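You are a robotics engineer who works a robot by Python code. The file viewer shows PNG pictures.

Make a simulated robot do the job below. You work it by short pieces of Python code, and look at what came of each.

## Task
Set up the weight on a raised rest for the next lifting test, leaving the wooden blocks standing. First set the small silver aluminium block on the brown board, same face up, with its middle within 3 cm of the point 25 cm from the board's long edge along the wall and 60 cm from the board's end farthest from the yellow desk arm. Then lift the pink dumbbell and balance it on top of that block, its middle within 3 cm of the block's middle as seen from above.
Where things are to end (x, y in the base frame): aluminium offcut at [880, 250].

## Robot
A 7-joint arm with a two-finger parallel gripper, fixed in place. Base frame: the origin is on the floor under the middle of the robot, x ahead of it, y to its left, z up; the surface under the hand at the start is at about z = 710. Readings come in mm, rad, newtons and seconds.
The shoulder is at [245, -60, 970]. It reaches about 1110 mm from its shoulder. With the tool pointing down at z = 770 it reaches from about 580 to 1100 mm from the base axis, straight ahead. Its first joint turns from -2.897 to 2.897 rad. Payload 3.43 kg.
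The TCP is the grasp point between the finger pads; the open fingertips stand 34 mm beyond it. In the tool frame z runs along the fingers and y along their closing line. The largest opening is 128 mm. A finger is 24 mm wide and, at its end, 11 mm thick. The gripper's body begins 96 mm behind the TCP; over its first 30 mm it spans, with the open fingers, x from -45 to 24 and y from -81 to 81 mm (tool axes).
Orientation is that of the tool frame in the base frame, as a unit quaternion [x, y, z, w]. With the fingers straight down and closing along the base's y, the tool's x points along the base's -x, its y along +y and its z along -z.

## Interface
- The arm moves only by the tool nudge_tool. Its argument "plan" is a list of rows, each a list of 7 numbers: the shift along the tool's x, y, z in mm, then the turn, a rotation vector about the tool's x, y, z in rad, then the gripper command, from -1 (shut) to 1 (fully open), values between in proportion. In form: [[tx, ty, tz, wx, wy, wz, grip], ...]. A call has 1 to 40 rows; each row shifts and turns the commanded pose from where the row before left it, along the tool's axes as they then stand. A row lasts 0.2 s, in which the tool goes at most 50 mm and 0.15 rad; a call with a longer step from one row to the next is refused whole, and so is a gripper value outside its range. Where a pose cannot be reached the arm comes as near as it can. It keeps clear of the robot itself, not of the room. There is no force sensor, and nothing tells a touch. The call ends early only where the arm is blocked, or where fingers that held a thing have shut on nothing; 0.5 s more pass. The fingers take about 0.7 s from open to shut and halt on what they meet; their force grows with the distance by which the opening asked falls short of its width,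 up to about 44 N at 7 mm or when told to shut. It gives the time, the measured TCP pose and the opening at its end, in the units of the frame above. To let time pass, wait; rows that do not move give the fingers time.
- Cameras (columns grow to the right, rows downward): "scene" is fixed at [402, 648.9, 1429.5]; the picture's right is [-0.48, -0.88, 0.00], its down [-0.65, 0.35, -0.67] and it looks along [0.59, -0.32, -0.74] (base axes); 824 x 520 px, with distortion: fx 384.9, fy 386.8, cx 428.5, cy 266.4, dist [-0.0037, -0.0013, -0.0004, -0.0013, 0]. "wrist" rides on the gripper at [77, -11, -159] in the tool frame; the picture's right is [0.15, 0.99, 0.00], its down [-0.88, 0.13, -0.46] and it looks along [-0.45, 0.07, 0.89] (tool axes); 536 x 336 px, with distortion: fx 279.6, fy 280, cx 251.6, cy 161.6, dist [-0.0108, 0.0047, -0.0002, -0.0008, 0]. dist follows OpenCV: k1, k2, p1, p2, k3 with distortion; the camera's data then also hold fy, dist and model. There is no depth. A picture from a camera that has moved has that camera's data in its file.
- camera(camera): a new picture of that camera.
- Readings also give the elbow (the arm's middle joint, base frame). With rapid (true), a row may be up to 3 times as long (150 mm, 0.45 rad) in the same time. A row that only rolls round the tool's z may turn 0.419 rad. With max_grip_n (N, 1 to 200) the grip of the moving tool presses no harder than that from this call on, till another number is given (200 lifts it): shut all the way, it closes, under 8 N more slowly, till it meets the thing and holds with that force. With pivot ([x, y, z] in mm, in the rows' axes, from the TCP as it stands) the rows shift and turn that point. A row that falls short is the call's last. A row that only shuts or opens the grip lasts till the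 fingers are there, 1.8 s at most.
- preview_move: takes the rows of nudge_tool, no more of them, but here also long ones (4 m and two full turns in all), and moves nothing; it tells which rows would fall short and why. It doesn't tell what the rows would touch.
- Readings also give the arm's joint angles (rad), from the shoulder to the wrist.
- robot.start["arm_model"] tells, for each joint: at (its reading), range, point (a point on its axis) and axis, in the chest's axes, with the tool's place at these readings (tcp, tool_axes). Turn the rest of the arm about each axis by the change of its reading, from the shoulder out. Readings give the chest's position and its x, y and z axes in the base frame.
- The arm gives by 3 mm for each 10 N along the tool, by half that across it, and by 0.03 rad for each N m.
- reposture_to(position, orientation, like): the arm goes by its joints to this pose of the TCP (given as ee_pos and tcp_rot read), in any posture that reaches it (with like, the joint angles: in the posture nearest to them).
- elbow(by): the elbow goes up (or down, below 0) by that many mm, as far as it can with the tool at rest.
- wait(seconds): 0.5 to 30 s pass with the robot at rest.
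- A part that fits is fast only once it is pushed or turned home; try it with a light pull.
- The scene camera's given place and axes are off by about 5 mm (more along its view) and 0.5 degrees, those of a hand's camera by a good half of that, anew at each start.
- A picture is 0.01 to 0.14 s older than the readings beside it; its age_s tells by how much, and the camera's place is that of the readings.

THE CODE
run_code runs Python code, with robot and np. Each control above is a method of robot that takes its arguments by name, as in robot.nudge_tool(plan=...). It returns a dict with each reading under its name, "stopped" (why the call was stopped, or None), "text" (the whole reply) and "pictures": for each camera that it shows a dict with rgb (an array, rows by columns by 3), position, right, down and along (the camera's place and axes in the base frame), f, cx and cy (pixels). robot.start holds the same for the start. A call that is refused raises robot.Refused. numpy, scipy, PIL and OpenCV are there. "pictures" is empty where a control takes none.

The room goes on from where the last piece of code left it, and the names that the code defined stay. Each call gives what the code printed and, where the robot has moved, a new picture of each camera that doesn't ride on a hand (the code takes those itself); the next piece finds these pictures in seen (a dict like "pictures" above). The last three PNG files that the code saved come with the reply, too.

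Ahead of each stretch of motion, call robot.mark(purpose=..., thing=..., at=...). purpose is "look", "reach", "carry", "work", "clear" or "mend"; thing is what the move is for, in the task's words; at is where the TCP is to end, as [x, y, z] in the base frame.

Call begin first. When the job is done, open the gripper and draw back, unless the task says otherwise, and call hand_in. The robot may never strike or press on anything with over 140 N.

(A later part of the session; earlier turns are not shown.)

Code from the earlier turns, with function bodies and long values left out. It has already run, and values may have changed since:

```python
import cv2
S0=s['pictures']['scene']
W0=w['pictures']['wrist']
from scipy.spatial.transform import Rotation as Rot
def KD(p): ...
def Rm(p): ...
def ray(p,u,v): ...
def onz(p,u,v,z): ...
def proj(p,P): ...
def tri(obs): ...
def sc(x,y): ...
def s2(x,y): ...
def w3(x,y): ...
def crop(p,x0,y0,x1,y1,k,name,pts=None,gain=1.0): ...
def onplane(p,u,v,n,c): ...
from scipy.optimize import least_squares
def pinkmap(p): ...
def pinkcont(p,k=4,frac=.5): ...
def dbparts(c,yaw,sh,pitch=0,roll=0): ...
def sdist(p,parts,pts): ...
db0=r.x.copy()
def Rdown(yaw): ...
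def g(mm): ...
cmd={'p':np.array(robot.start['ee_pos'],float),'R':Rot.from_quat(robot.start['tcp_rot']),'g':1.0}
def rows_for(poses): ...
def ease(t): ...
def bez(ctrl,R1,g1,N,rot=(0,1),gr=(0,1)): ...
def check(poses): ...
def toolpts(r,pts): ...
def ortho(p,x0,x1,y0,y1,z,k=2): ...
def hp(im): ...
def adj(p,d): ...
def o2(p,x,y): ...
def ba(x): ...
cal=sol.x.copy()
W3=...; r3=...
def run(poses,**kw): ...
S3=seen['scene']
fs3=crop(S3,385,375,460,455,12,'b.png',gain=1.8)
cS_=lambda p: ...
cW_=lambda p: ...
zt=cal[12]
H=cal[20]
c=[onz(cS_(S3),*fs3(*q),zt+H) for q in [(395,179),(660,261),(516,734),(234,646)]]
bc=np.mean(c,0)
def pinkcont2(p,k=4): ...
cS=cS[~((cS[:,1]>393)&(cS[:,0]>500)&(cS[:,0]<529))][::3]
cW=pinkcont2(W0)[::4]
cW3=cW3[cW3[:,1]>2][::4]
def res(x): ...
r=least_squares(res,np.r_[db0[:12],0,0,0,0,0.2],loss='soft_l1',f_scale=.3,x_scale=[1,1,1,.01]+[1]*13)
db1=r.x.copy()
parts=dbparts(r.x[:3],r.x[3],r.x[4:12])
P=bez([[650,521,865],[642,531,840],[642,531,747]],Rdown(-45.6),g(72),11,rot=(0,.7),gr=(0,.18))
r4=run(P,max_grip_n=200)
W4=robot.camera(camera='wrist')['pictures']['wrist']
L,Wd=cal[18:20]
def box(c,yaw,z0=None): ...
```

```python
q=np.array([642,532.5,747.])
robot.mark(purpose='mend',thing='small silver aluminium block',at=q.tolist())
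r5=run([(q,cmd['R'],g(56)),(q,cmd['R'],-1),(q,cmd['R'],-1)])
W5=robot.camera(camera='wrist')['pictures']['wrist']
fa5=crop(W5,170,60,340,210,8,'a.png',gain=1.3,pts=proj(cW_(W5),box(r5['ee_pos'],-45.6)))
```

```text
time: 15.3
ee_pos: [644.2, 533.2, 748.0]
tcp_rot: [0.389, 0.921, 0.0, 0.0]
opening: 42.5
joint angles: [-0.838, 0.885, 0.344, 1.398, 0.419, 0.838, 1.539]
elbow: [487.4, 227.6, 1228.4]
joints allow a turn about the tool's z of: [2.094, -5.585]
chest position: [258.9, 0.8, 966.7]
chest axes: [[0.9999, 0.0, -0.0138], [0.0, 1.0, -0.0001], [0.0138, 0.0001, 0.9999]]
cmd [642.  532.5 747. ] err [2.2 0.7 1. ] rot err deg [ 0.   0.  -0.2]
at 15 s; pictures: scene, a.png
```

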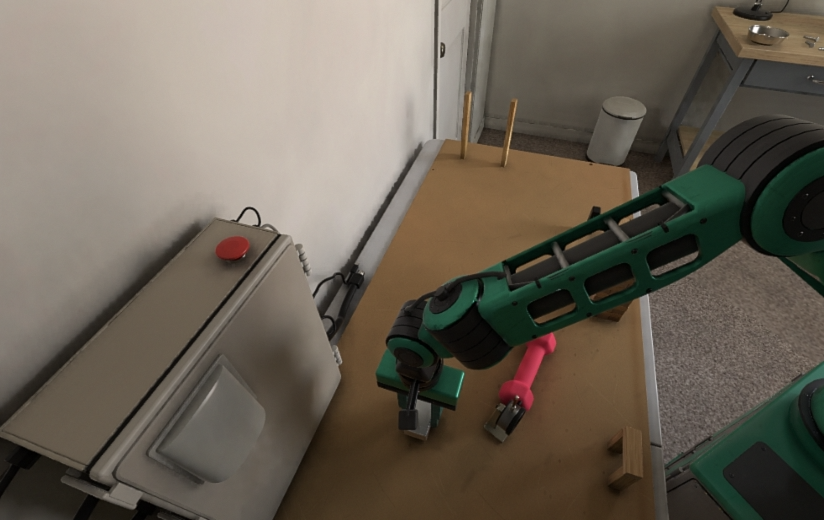

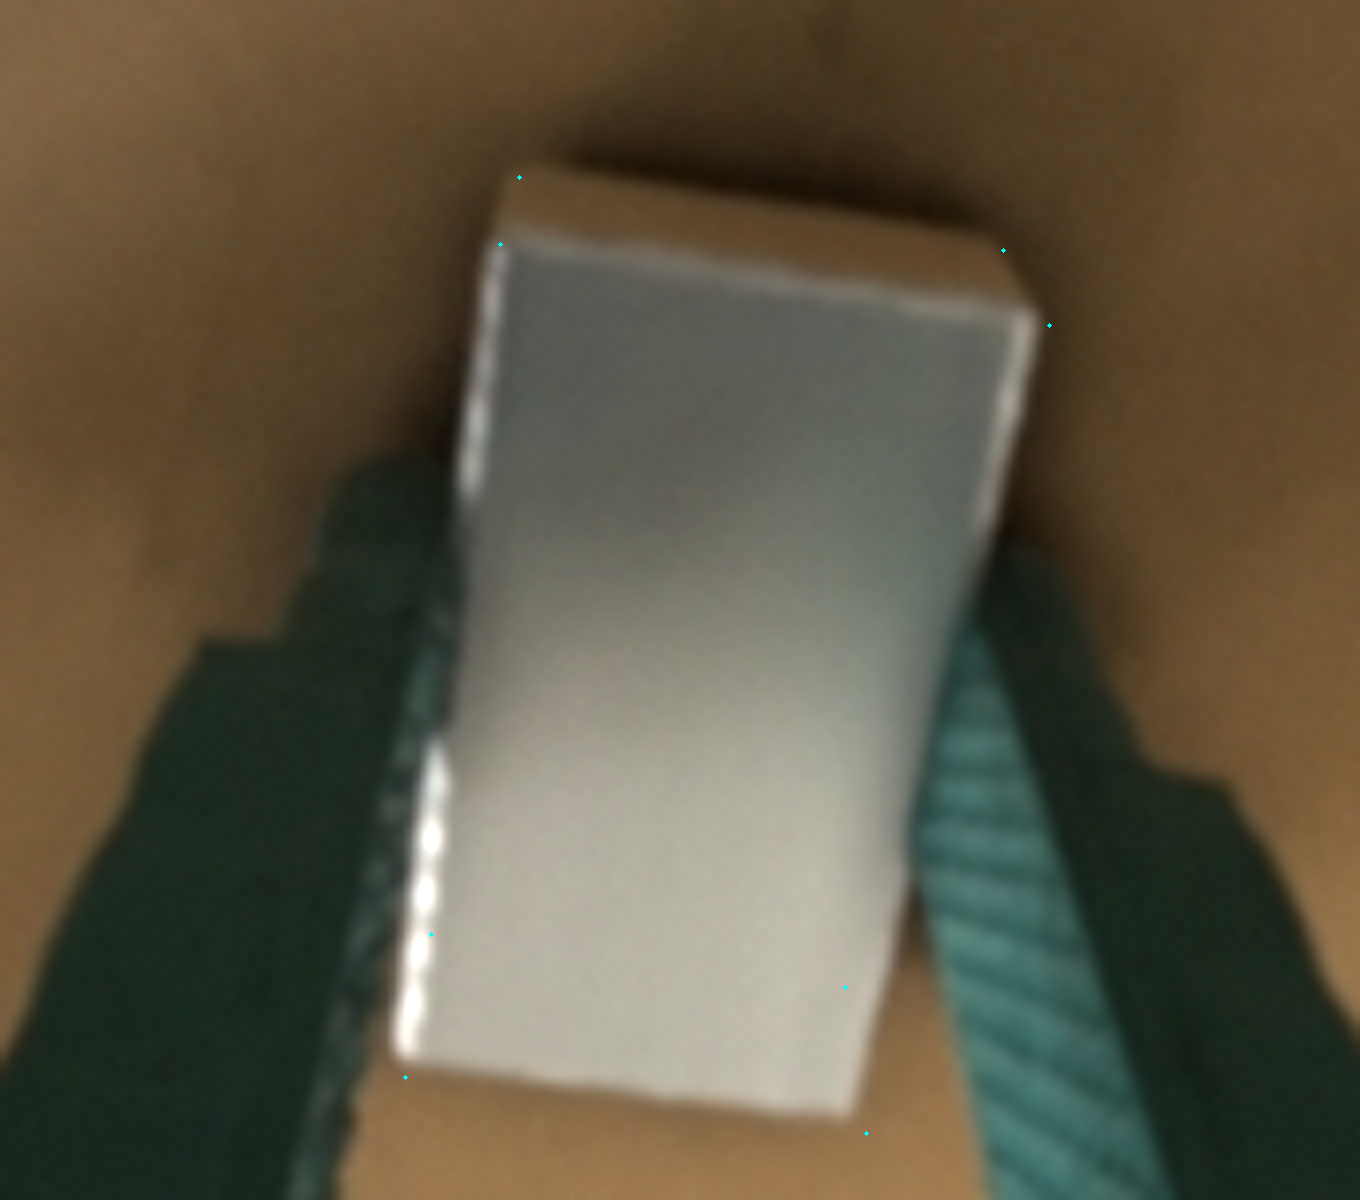

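```python
P=bez([[642,532.5,790],[660,511,780],[880,250,785],[880,250,785],[880,250,751]],Rdown(-58.5),-1,17,rot=(.15,.8))
P=P[:-1]+[(np.array([880,250,z]),Rdown(-58.5),-1) for z in (749.5,747)]
pv=check(P)
if 'every row' in pv['text']:
    robot.mark(purpose='carry',thing='small silver aluminium block',at=[880,250,747])
    r6=run(P)
    W6=robot.camera(camera='wrist')['pictures']['wrist']
    fa6=crop(W6,170,60,340,210,8,'a.png',gain=1.3)
```

```text
max step 35.21393712909116 0.03
[[642.1 532.4 751. ]
 [644.2 529.9 761.7]
 [653.6 518.7 771.1]
 [668.  501.5 775.9]
 [685.6 480.7 778.7]
 [705.4 457.2 780.4]
 [726.9 431.7 781.4]
 [749.2 405.2 781.9]
 [771.9 378.3 782. ]
 [794.3 351.7 781.6]
 [815.7 326.3 780.9]
 [835.6 302.7 779.5]
 [853.2 281.8 777.3]
 [867.8 264.5 773.4]
 [877.8 252.6 765.5]
 [880.  250.  755. ]
 [880.  250.  749.5]
 [880.  250.  747. ]]
every row is in reach
time: 19.2
ee_pos: [882.2, 250.8, 749.0]
tcp_rot: [0.489, 0.872, -0.001, 0.0]
opening: 42.5
joint angles: [-0.37, 0.838, 0.192, 1.457, 0.225, 0.831, 1.353]
elbow: [584.1, 80.0, 1243.7]
joints allow a turn about the tool's z of: [2.269, -5.236]
chest position: [259.1, 0.7, 966.7]
chest axes: [[0.9999, 0.0, -0.0139], [0.0, 1.0, 0.0], [0.0139, 0.0, 0.9999]]
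cmd [880. 250. 747.] err [2.2 0.8 2. ] rot err deg [-0.1  0.1 -0.1]
at 19 s; pictures: scene, a.png
```

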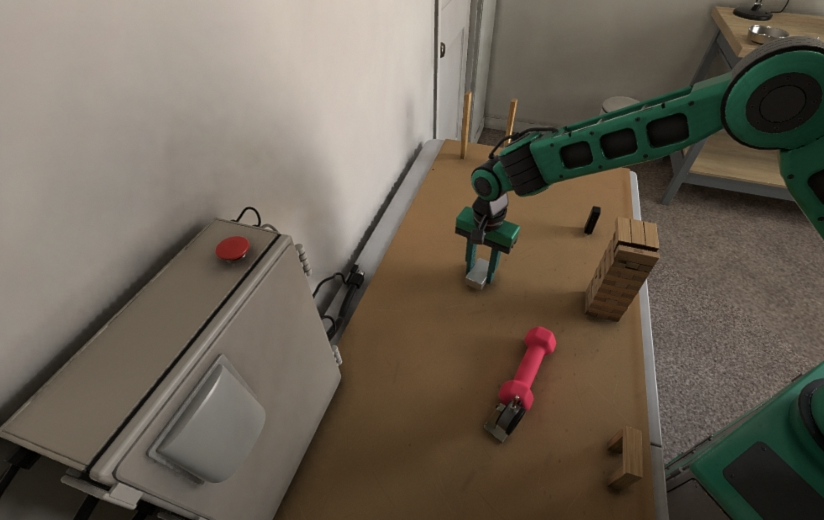

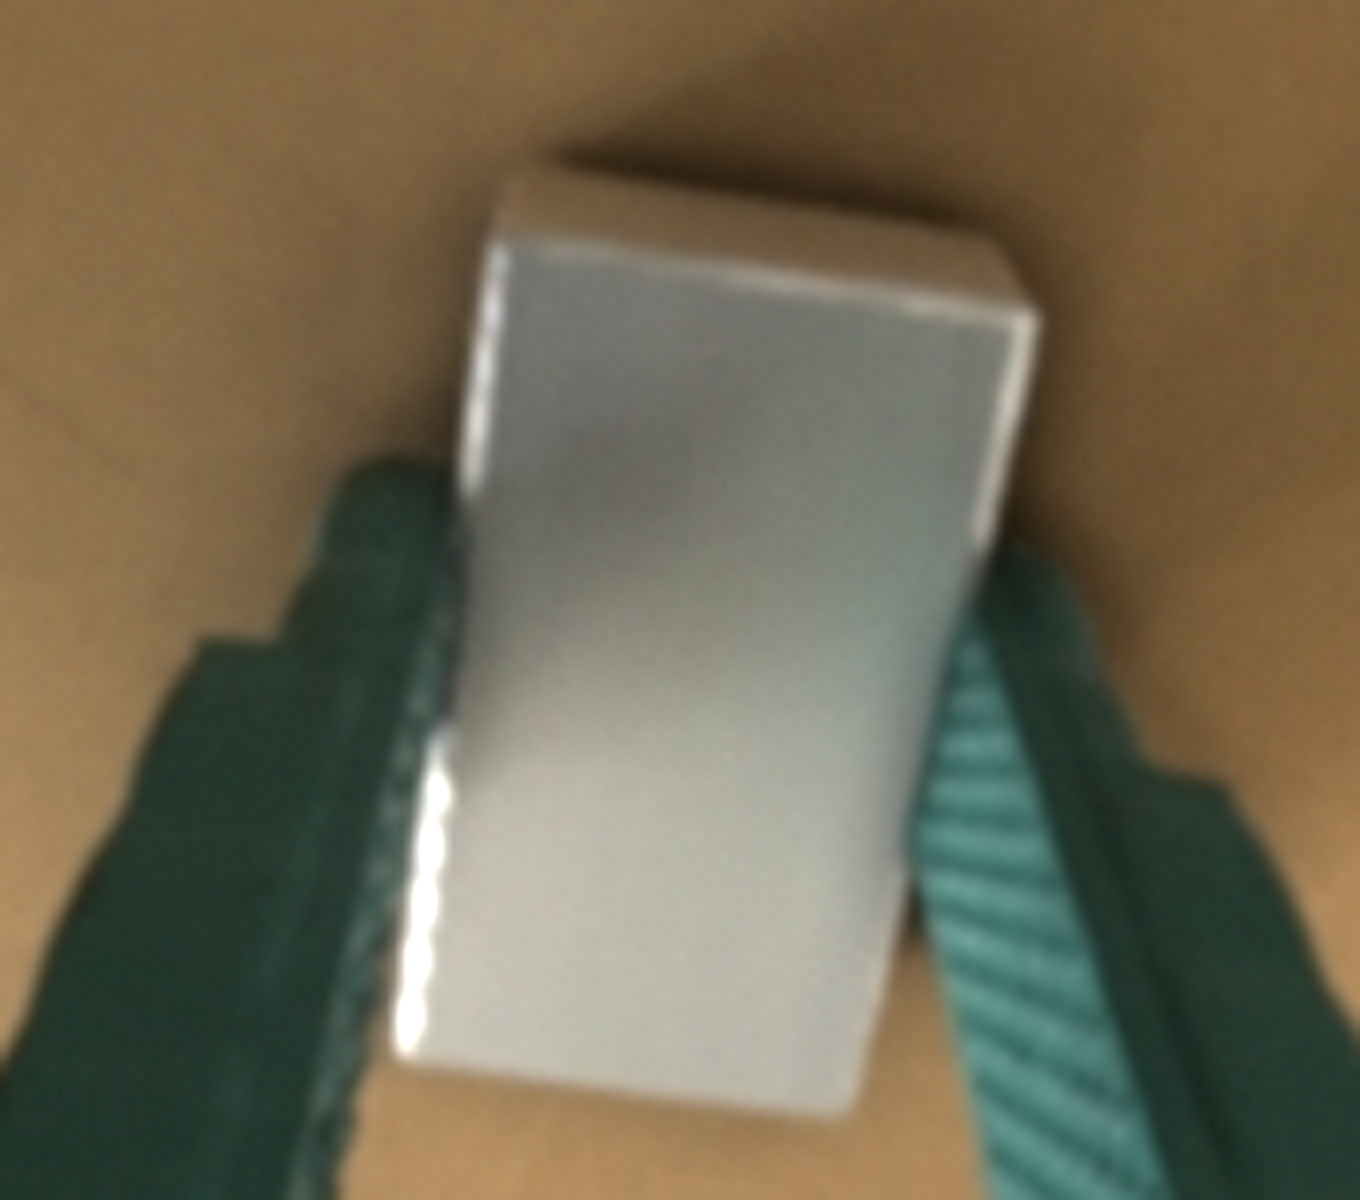

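```python
robot.mark(purpose='clear',thing='small silver aluminium block',at=[880,250,747])
r7=run([(cmd['p'],cmd['R'],g(68))])
W7=robot.camera(camera='wrist')['pictures']['wrist']
fa7=crop(W7,170,60,340,210,8,'b.png',gain=1.3,pts=proj(cW_(W7),box([880,250],-58.5)))
if r7['opening']>62:
    robot.mark(purpose='reach',thing='pink dumbbell',at=[621,307,810])
    P=bez([[880,250,860],[850,256,850],[621,307,890],[621,307,870],[621,307,810]],Rdown(-58.3),g(68),14)
    pv=check(P)
    r8=run(P)
    W8=robot.camera(camera='wrist')['pictures']['wrist']
    crop(W8,0,0,536,336,3,'a.png',pts=proj(cW_(W8),np.vstack(parts[1:])))
```

```text
time: 20.0
ee_pos: [882.1, 250.5, 748.9]
tcp_rot: [0.489, 0.872, -0.001, 0.0]
opening: 68.4
joint angles: [-0.368, 0.84, 0.194, 1.457, 0.225, 0.833, 1.353]
elbow: [583.4, 80.0, 1244.7]
joints allow a turn about the tool's z of: [2.269, -5.236]
chest position: [259.0, 0.7, 966.7]
chest axes: [[0.9999, 0.0, -0.0138], [0.0, 1.0, 0.0], [0.0138, 0.0, 0.9999]]
cmd [880. 250. 747.] err [2.1 0.5 1.9] rot err deg [-0.1  0.1 -0.1]
max step 39.24237745577707 0.0
[[880.  250.  752.4]
 [879.4 250.1 767.4]
 [876.2 250.8 790.3]
 [863.9 253.4 816.8]
 [837.6 259.2 837.7]
 [803.2 266.7 850.9]
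 [765.7 274.9 859.2]
 [727.7 283.3 864.1]
 [691.  291.5 865.6]
 [657.6 298.9 862.5]
 [631.5 304.7 850.8]
 [621.9 306.8 830.4]
 [621.  307.  815.4]
 [621.  307.  810. ]]
every row is in reach
time: 23.1
ee_pos: [621.4, 307.0, 809.6]
tcp_rot: [0.489, 0.872, -0.001, 0.001]
opening: 68.4
joint angles: [-0.475, 0.48, 0.449, 2.032, 0.269, 0.646, 1.735]
elbow: [453.7, 66.4, 1358.8]
joints allow a turn about the tool's z of: [1.396, -4.712]
chest position: [258.9, 0.7, 966.7]
chest axes: [[0.9999, 0.0, -0.0138], [0.0, 1.0, 0.0], [0.0138, 0.0, 0.9999]]
cmd [621. 307. 810.] err [ 0.4  0.  -0.4] rot err deg [-0.2 -0.  -0.3]
at 23 s; pictures: scene, b.png, a.png
```

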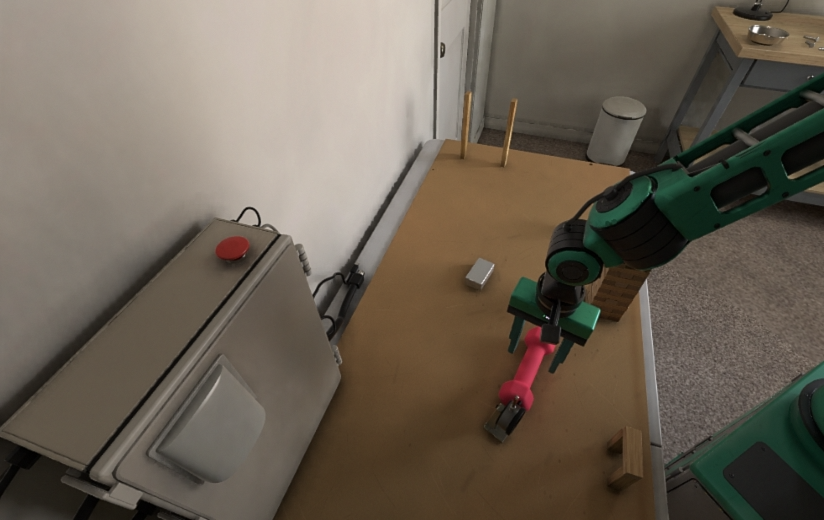

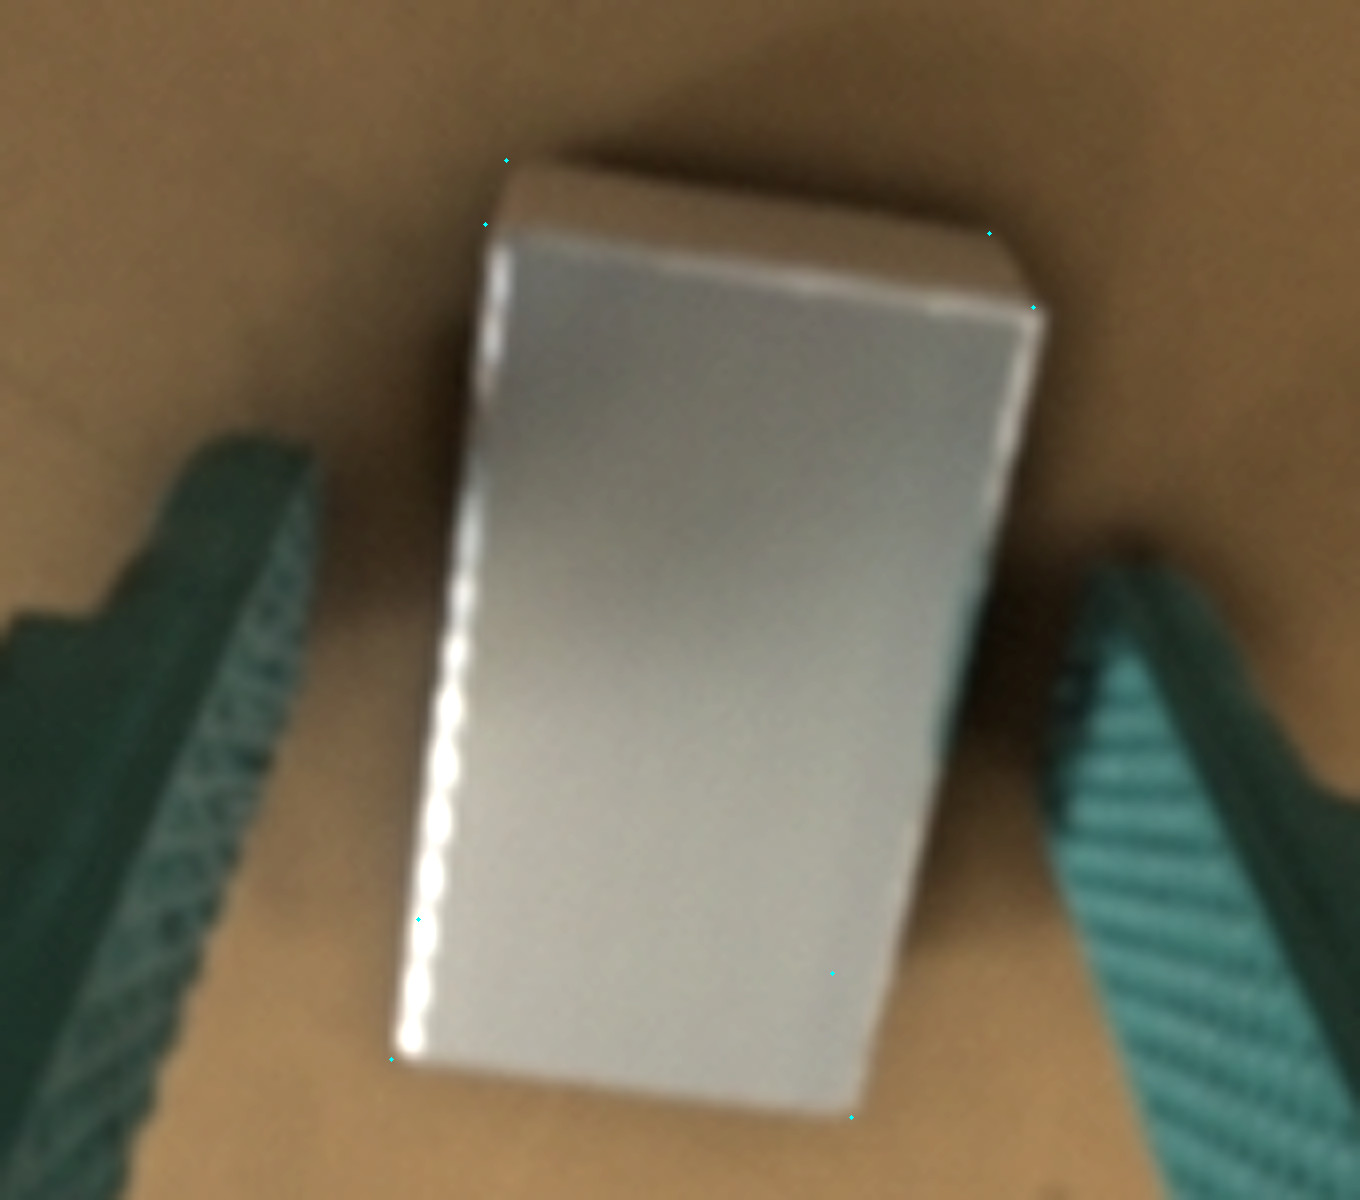

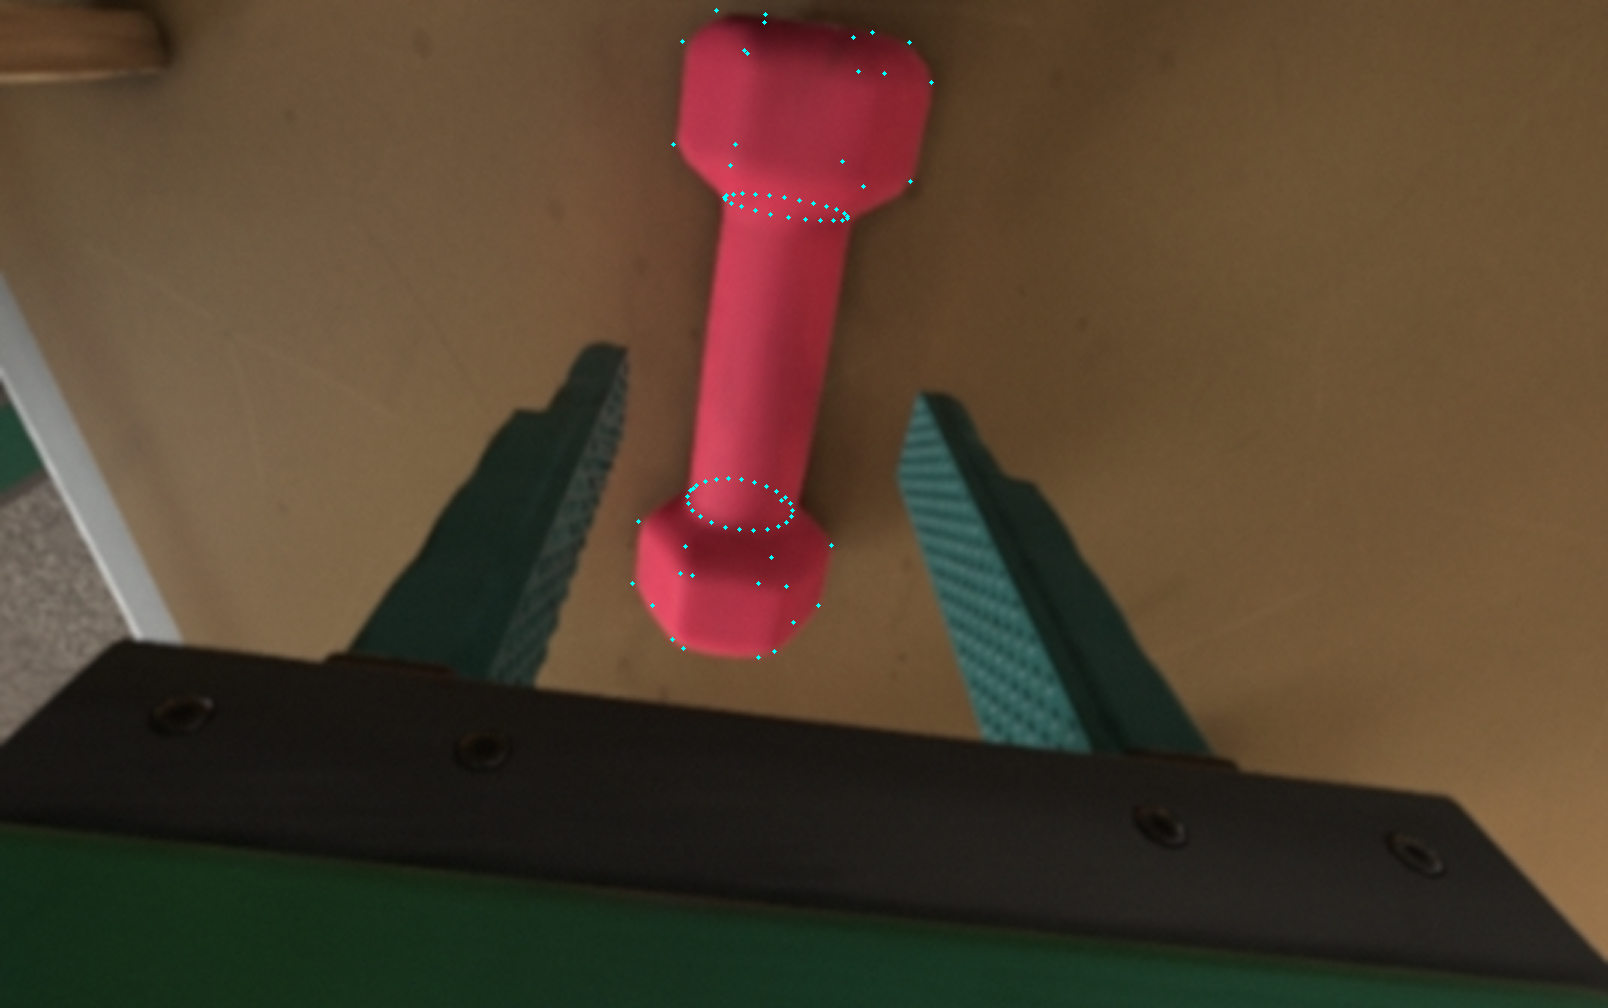

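```python
S8=seen['scene']
cW8=pinkcont2(W8);cW8=cW8[(cW8[:,0]>190)&(cW8[:,0]<330)][::4]
def res(x):
    parts=dbparts(x[:3],x[3],x[4:12])
    return np.r_[sdist(cS_(S0),parts,cS+x[12:14])-x[16],sdist(cW_(W0),parts,cW+x[14:16])-x[16],sdist(cW_(W3),parts,cW3+x[17:19])-x[16],sdist(cW_(W8),parts,cW8)-x[16],x[12:16]*.7,x[17:19]*.7,(x[16]-.2)*5]
r=least_squares(res,np.r_[db1,0,0],loss='soft_l1',f_scale=.3,x_scale=[1,1,1,.01]+[1]*15)
print(r.x,np.degrees(r.x[3]),np.std(r.fun)); db2=r.x.copy()
if np.linalg.norm(db2[:3]-db1[:3])<4:
    q=db2[:3]+[0,0,34-13.3]; yaw=np.degrees(db2[3])-180
    robot.mark(purpose='reach',thing='pink dumbbell',at=q.tolist())
    P=bez([q+[0,0,25],q],Rdown(yaw),g(52),6)
    P+=[(q,P[-1][1],g(46)),(q,P[-1][1],-1),(q,P[-1][1],-1)]
    r9=run(P)
    W9=robot.camera(camera='wrist')['pictures']['wrist']
    crop(W9,0,0,536,336,3,'a.png',pts=proj(cW_(W9),np.vstack(dbparts(db2[:3],db2[3],db2[4:12])[1:])))
```

```text
[621.8 307.1 737.6   2.1  16.9  16.4  44.3  55.2  78.9  86.2  30.4  23.6
  -1.1  -0.3   0.7   1.5   0.2   0.1   0.4] 121.73824005584726 0.43339985880553966
time: 25.7
ee_pos: [620.3, 306.7, 758.3]
tcp_rot: [0.488, 0.873, 0.001, -0.001]
opening: 33.5
joint angles: [-0.489, 0.571, 0.433, 2.054, 0.278, 0.531, 1.735]
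elbow: [484.7, 85.3, 1332.8]
joints allow a turn about the tool's z of: [1.396, -4.887]
chest position: [258.9, 0.7, 966.8]
chest axes: [[0.9999, 0.0, -0.0137], [0.0, 1.0, 0.0], [0.0137, 0.0, 0.9999]]
cmd [621.8 307.1 758.3] err [-1.5 -0.4 -0. ] rot err deg [ 0.2  0.  -0.1]
at 26 s; pictures: scene, a.png
```

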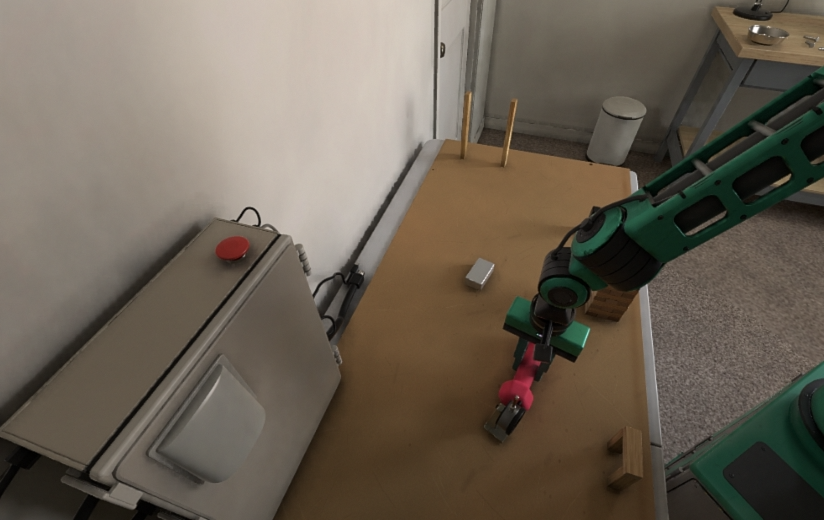

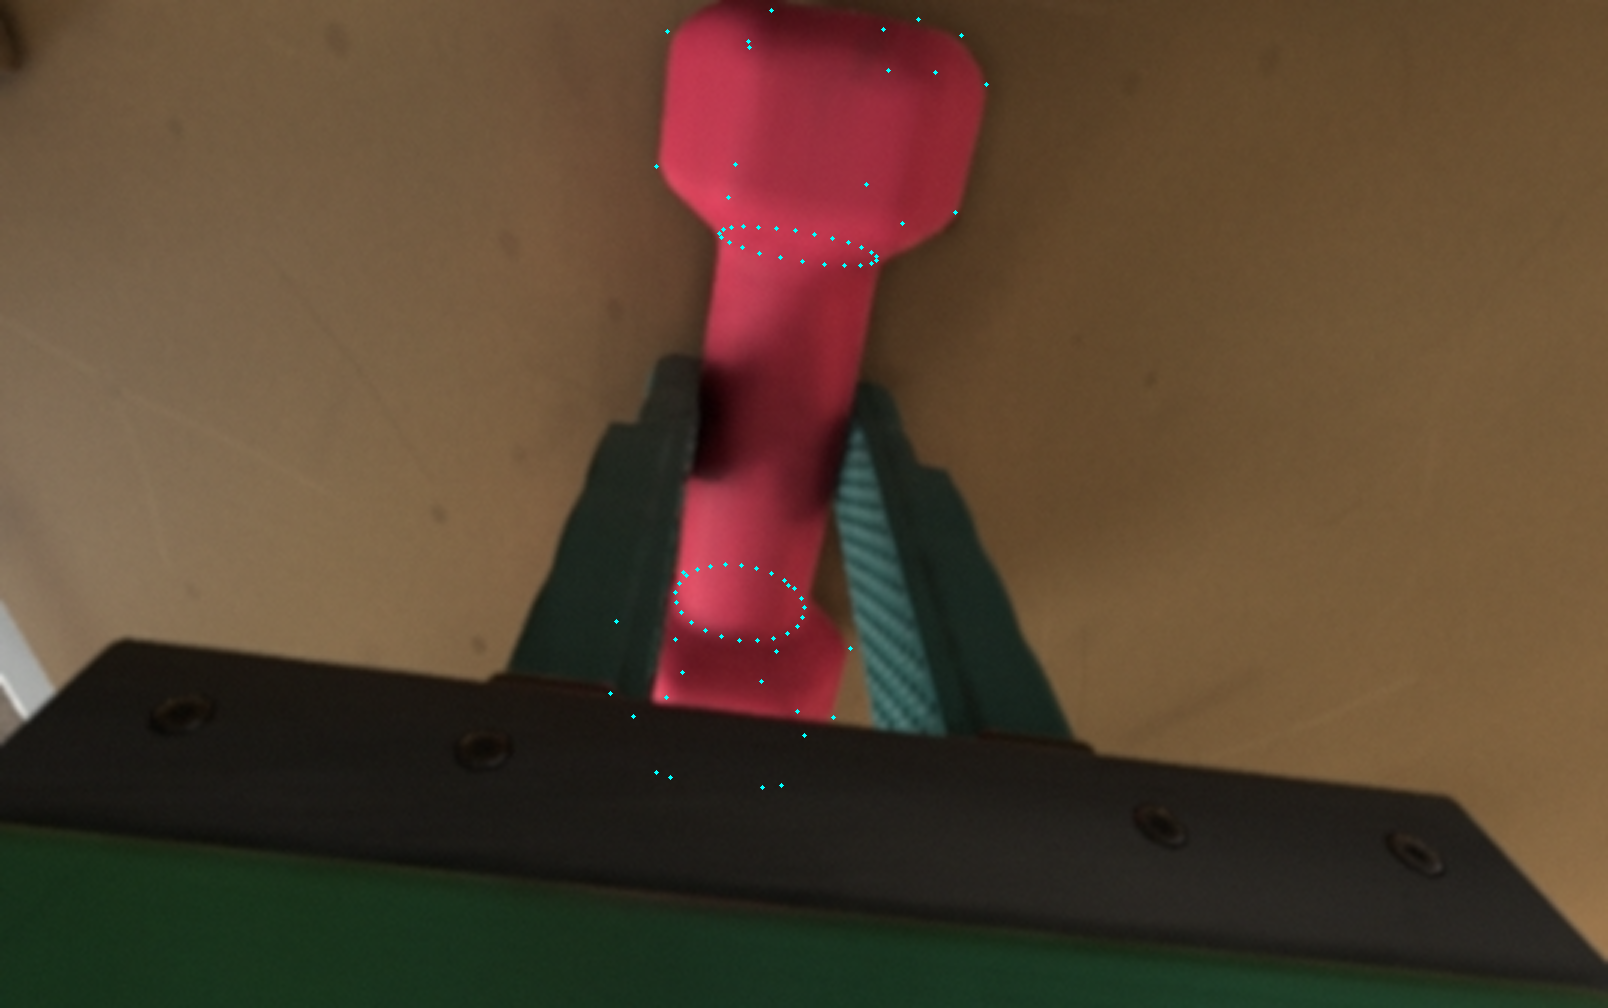

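```python
q0=cmd['p'].copy()
robot.mark(purpose='carry',thing='pink dumbbell',at=[638,293,785])
P=bez([q0+[1,-2,16],[638,293,785]],cmd['R'],-1,5)
r10=run(P)
W10=robot.camera(camera='wrist')['pictures']['wrist']
crop(W10,0,0,536,336,3,'a.png',pts=pinkcont2(W9)[::14])
```

```text
time: 27.2
ee_pos: [638.7, 293.1, 785.9]
tcp_rot: [0.489, 0.873, 0.0, 0.003]
opening: 33.5
joint angles: [-0.456, 0.522, 0.422, 2.039, 0.267, 0.592, 1.695]
elbow: [471.0, 71.5, 1345.4]
joints allow a turn about the tool's z of: [1.396, -4.712]
chest position: [259.0, 0.8, 966.7]
chest axes: [[0.9999, 0.0, -0.0139], [0.0, 1.0, -0.0002], [0.0139, 0.0002, 0.9999]]
cmd [638. 293. 785.] err [0.7 0.1 0.9] rot err deg [-0.2 -0.3 -0.2]
at 27 s; pictures: scene, a.png
```

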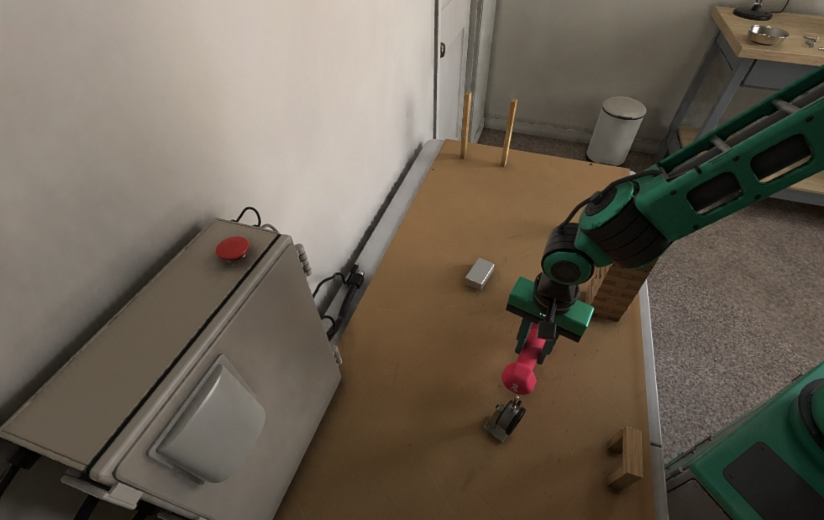

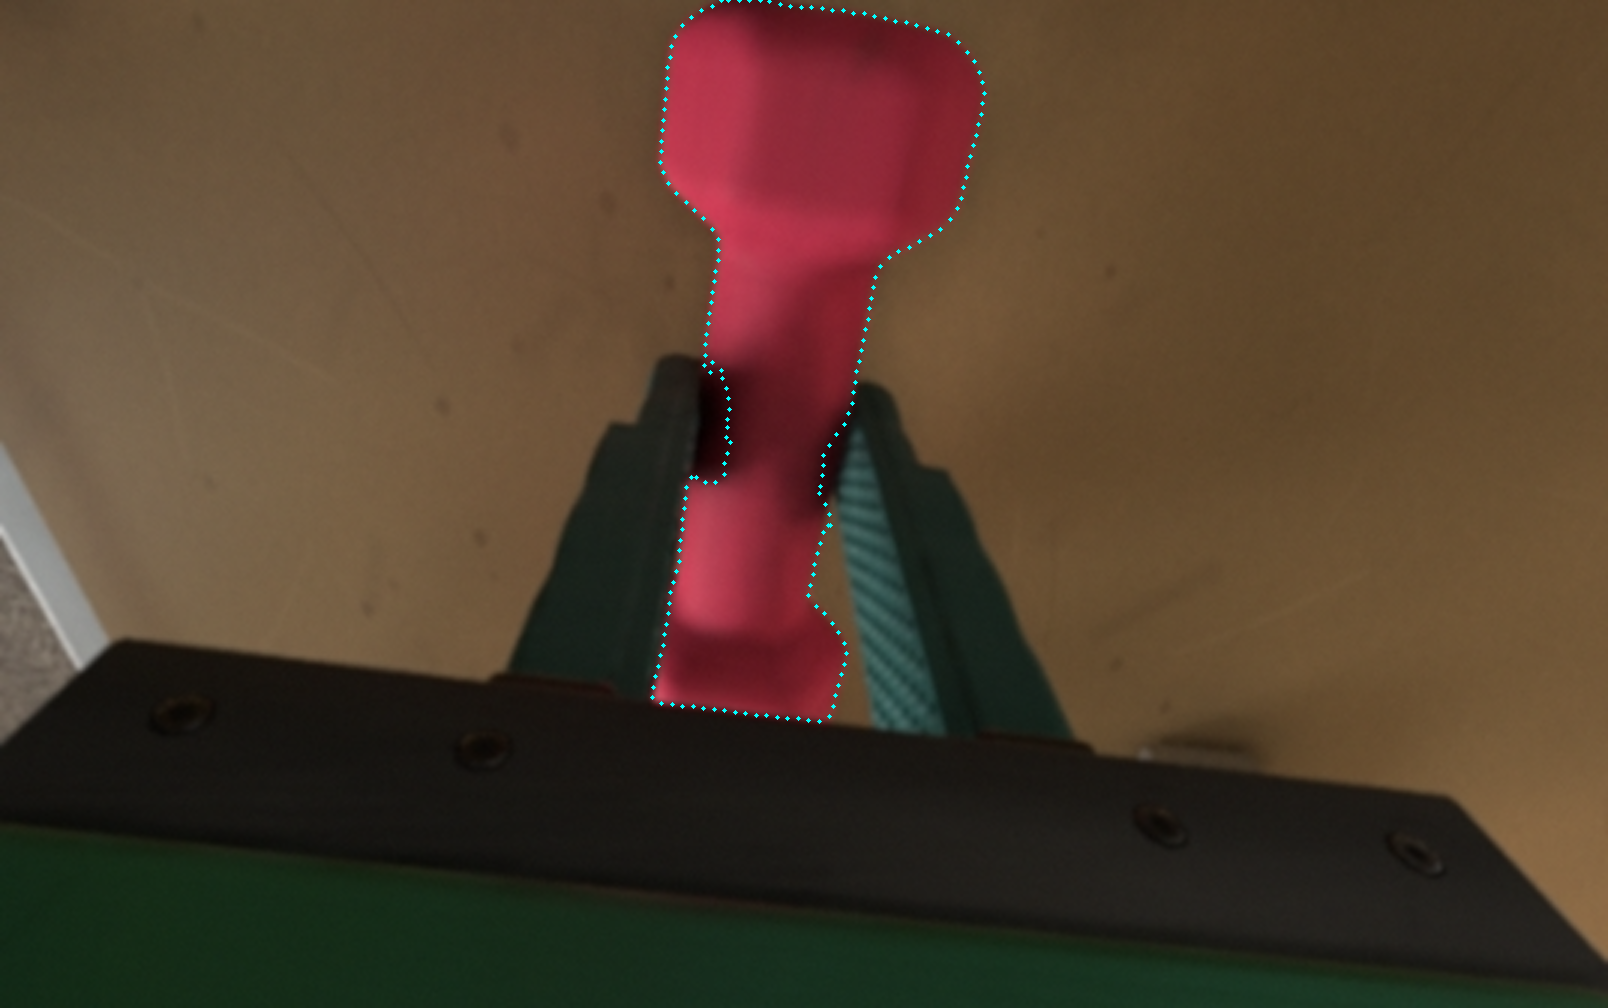

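```python
P=bez([[690,280,815],[870,252,815],[880.5,250,830],[880.5,250,784]],Rdown(31.5),-1,19,rot=(.15,.85))
pv=check(P)
if 'every row' in pv['text']:
    robot.mark(purpose='carry',thing='pink dumbbell',at=[880.5,250,784])
    r11=run(P)
    W11=robot.camera(camera='wrist')['pictures']['wrist']
    S11=robot.camera(camera='scene')['pictures']['scene']
    crop(W11,0,0,536,336,3,'a.png',pts=pinkcont2(W9)[::14])
    fa11=crop(W11,180,85,340,190,9,'b.png',gain=1.6,pts=proj(cW_(W11),box([880.5,250],-58.5)))
    crop(S11,430,215,540,310,11,'c.png',gain=1.5)
```

```text
max step 21.320977418118567 0.176
[[639.9 292.5 786. ]
 [645.3 291.3 788.6]
 [654.2 289.3 792. ]
 [666.3 286.9 795.6]
 [681.  284.  799.1]
 [697.9 280.9 802.4]
 [716.6 277.5 805.4]
 [736.5 274.  808.1]
 [757.1 270.4 810.5]
 [778.1 266.9 812.5]
 [798.8 263.4 814.1]
 [818.9 260.1 815.2]
 [837.8 257.  815.5]
 [855.1 254.2 814.5]
 [869.8 251.8 810.8]
 [878.4 250.4 801.9]
 [880.3 250.  792.3]
 [880.5 250.  786.2]
 [880.5 250.  784. ]]
every row is in reach
Traceback (most recent call last):
  File "code19", line 6, in <module>
    r11=run(P)
  File "code11", line 4, in run
    r=robot.nudge_tool(plan=rows_for(poses),**kw)
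Refused: row 8 steps farther than a row can; nothing moved
at 27 s; pictures: scene
```

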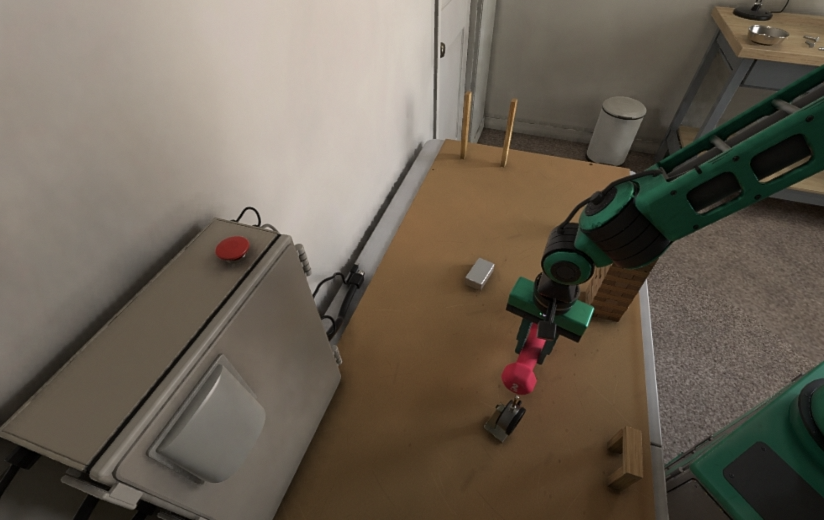

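```python
P=bez([[690,280,815],[870,252,815],[880.5,250,830],[880.5,250,784]],Rdown(31.5),-1,23,rot=(.13,.85))
pv=check(P)
if 'every row' in pv['text']:
    robot.mark(purpose='carry',thing='pink dumbbell',at=[880.5,250,784])
    r11=run(P)
    W11=robot.camera(camera='wrist')['pictures']['wrist']
    S11=robot.camera(camera='scene')['pictures']['scene']
    crop(W11,0,0,536,336,3,'a.png',pts=pinkcont2(W9)[::14])
    fa11=crop(W11,180,85,340,190,9,'b.png',gain=1.6,pts=proj(cW_(W11),box([880.5,250],-58.5)))
    crop(S11,430,215,540,310,11,'c.png',gain=1.5)
```

```text
max step 17.61822629461262 0.142
[[639.3 292.7 785.7]
 [643.  291.8 787.6]
 [649.2 290.4 790.2]
 [657.6 288.6 793.1]
 [668.1 286.5 796.1]
 [680.3 284.1 799. ]
 [694.1 281.6 801.7]
 [709.1 278.8 804.3]
 [725.1 276.  806.6]
 [741.8 273.1 808.8]
 [758.9 270.1 810.7]
 [776.2 267.2 812.3]
 [793.4 264.3 813.7]
 [810.3 261.5 814.8]
 [826.4 258.9 815.4]
 [841.7 256.3 815.4]
 [855.8 254.1 814.4]
 [868.1 252.  811.5]
 [876.7 250.6 805. ]
 [879.8 250.1 796.6]
 [880.4 250.  789.8]
 [880.5 250.  785.5]
 [880.5 250.  784. ]]
every row is in reach
time: 32.2
ee_pos: [881.0, 249.1, 785.3]
tcp_rot: [-0.268, 0.963, -0.001, 0.0]
opening: 33.5
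joint angles: [-0.469, 0.78, -0.014, 1.452, -0.003, 0.895, -0.079]
elbow: [556.7, 97.9, 1262.8]
joints allow a turn about the tool's z of: [3.84, -3.665]
chest position: [259.2, 0.8, 966.7]
chest axes: [[0.9999, 0.0, -0.0141], [0.0, 1.0, -0.0001], [0.0141, 0.0001, 0.9999]]
cmd [880.5 250.  784. ] err [ 0.5 -0.9  1.3] rot err deg [-0.1 -0.  -0.4]
at 32 s; pictures: scene, a.png, b.png, c.png
```

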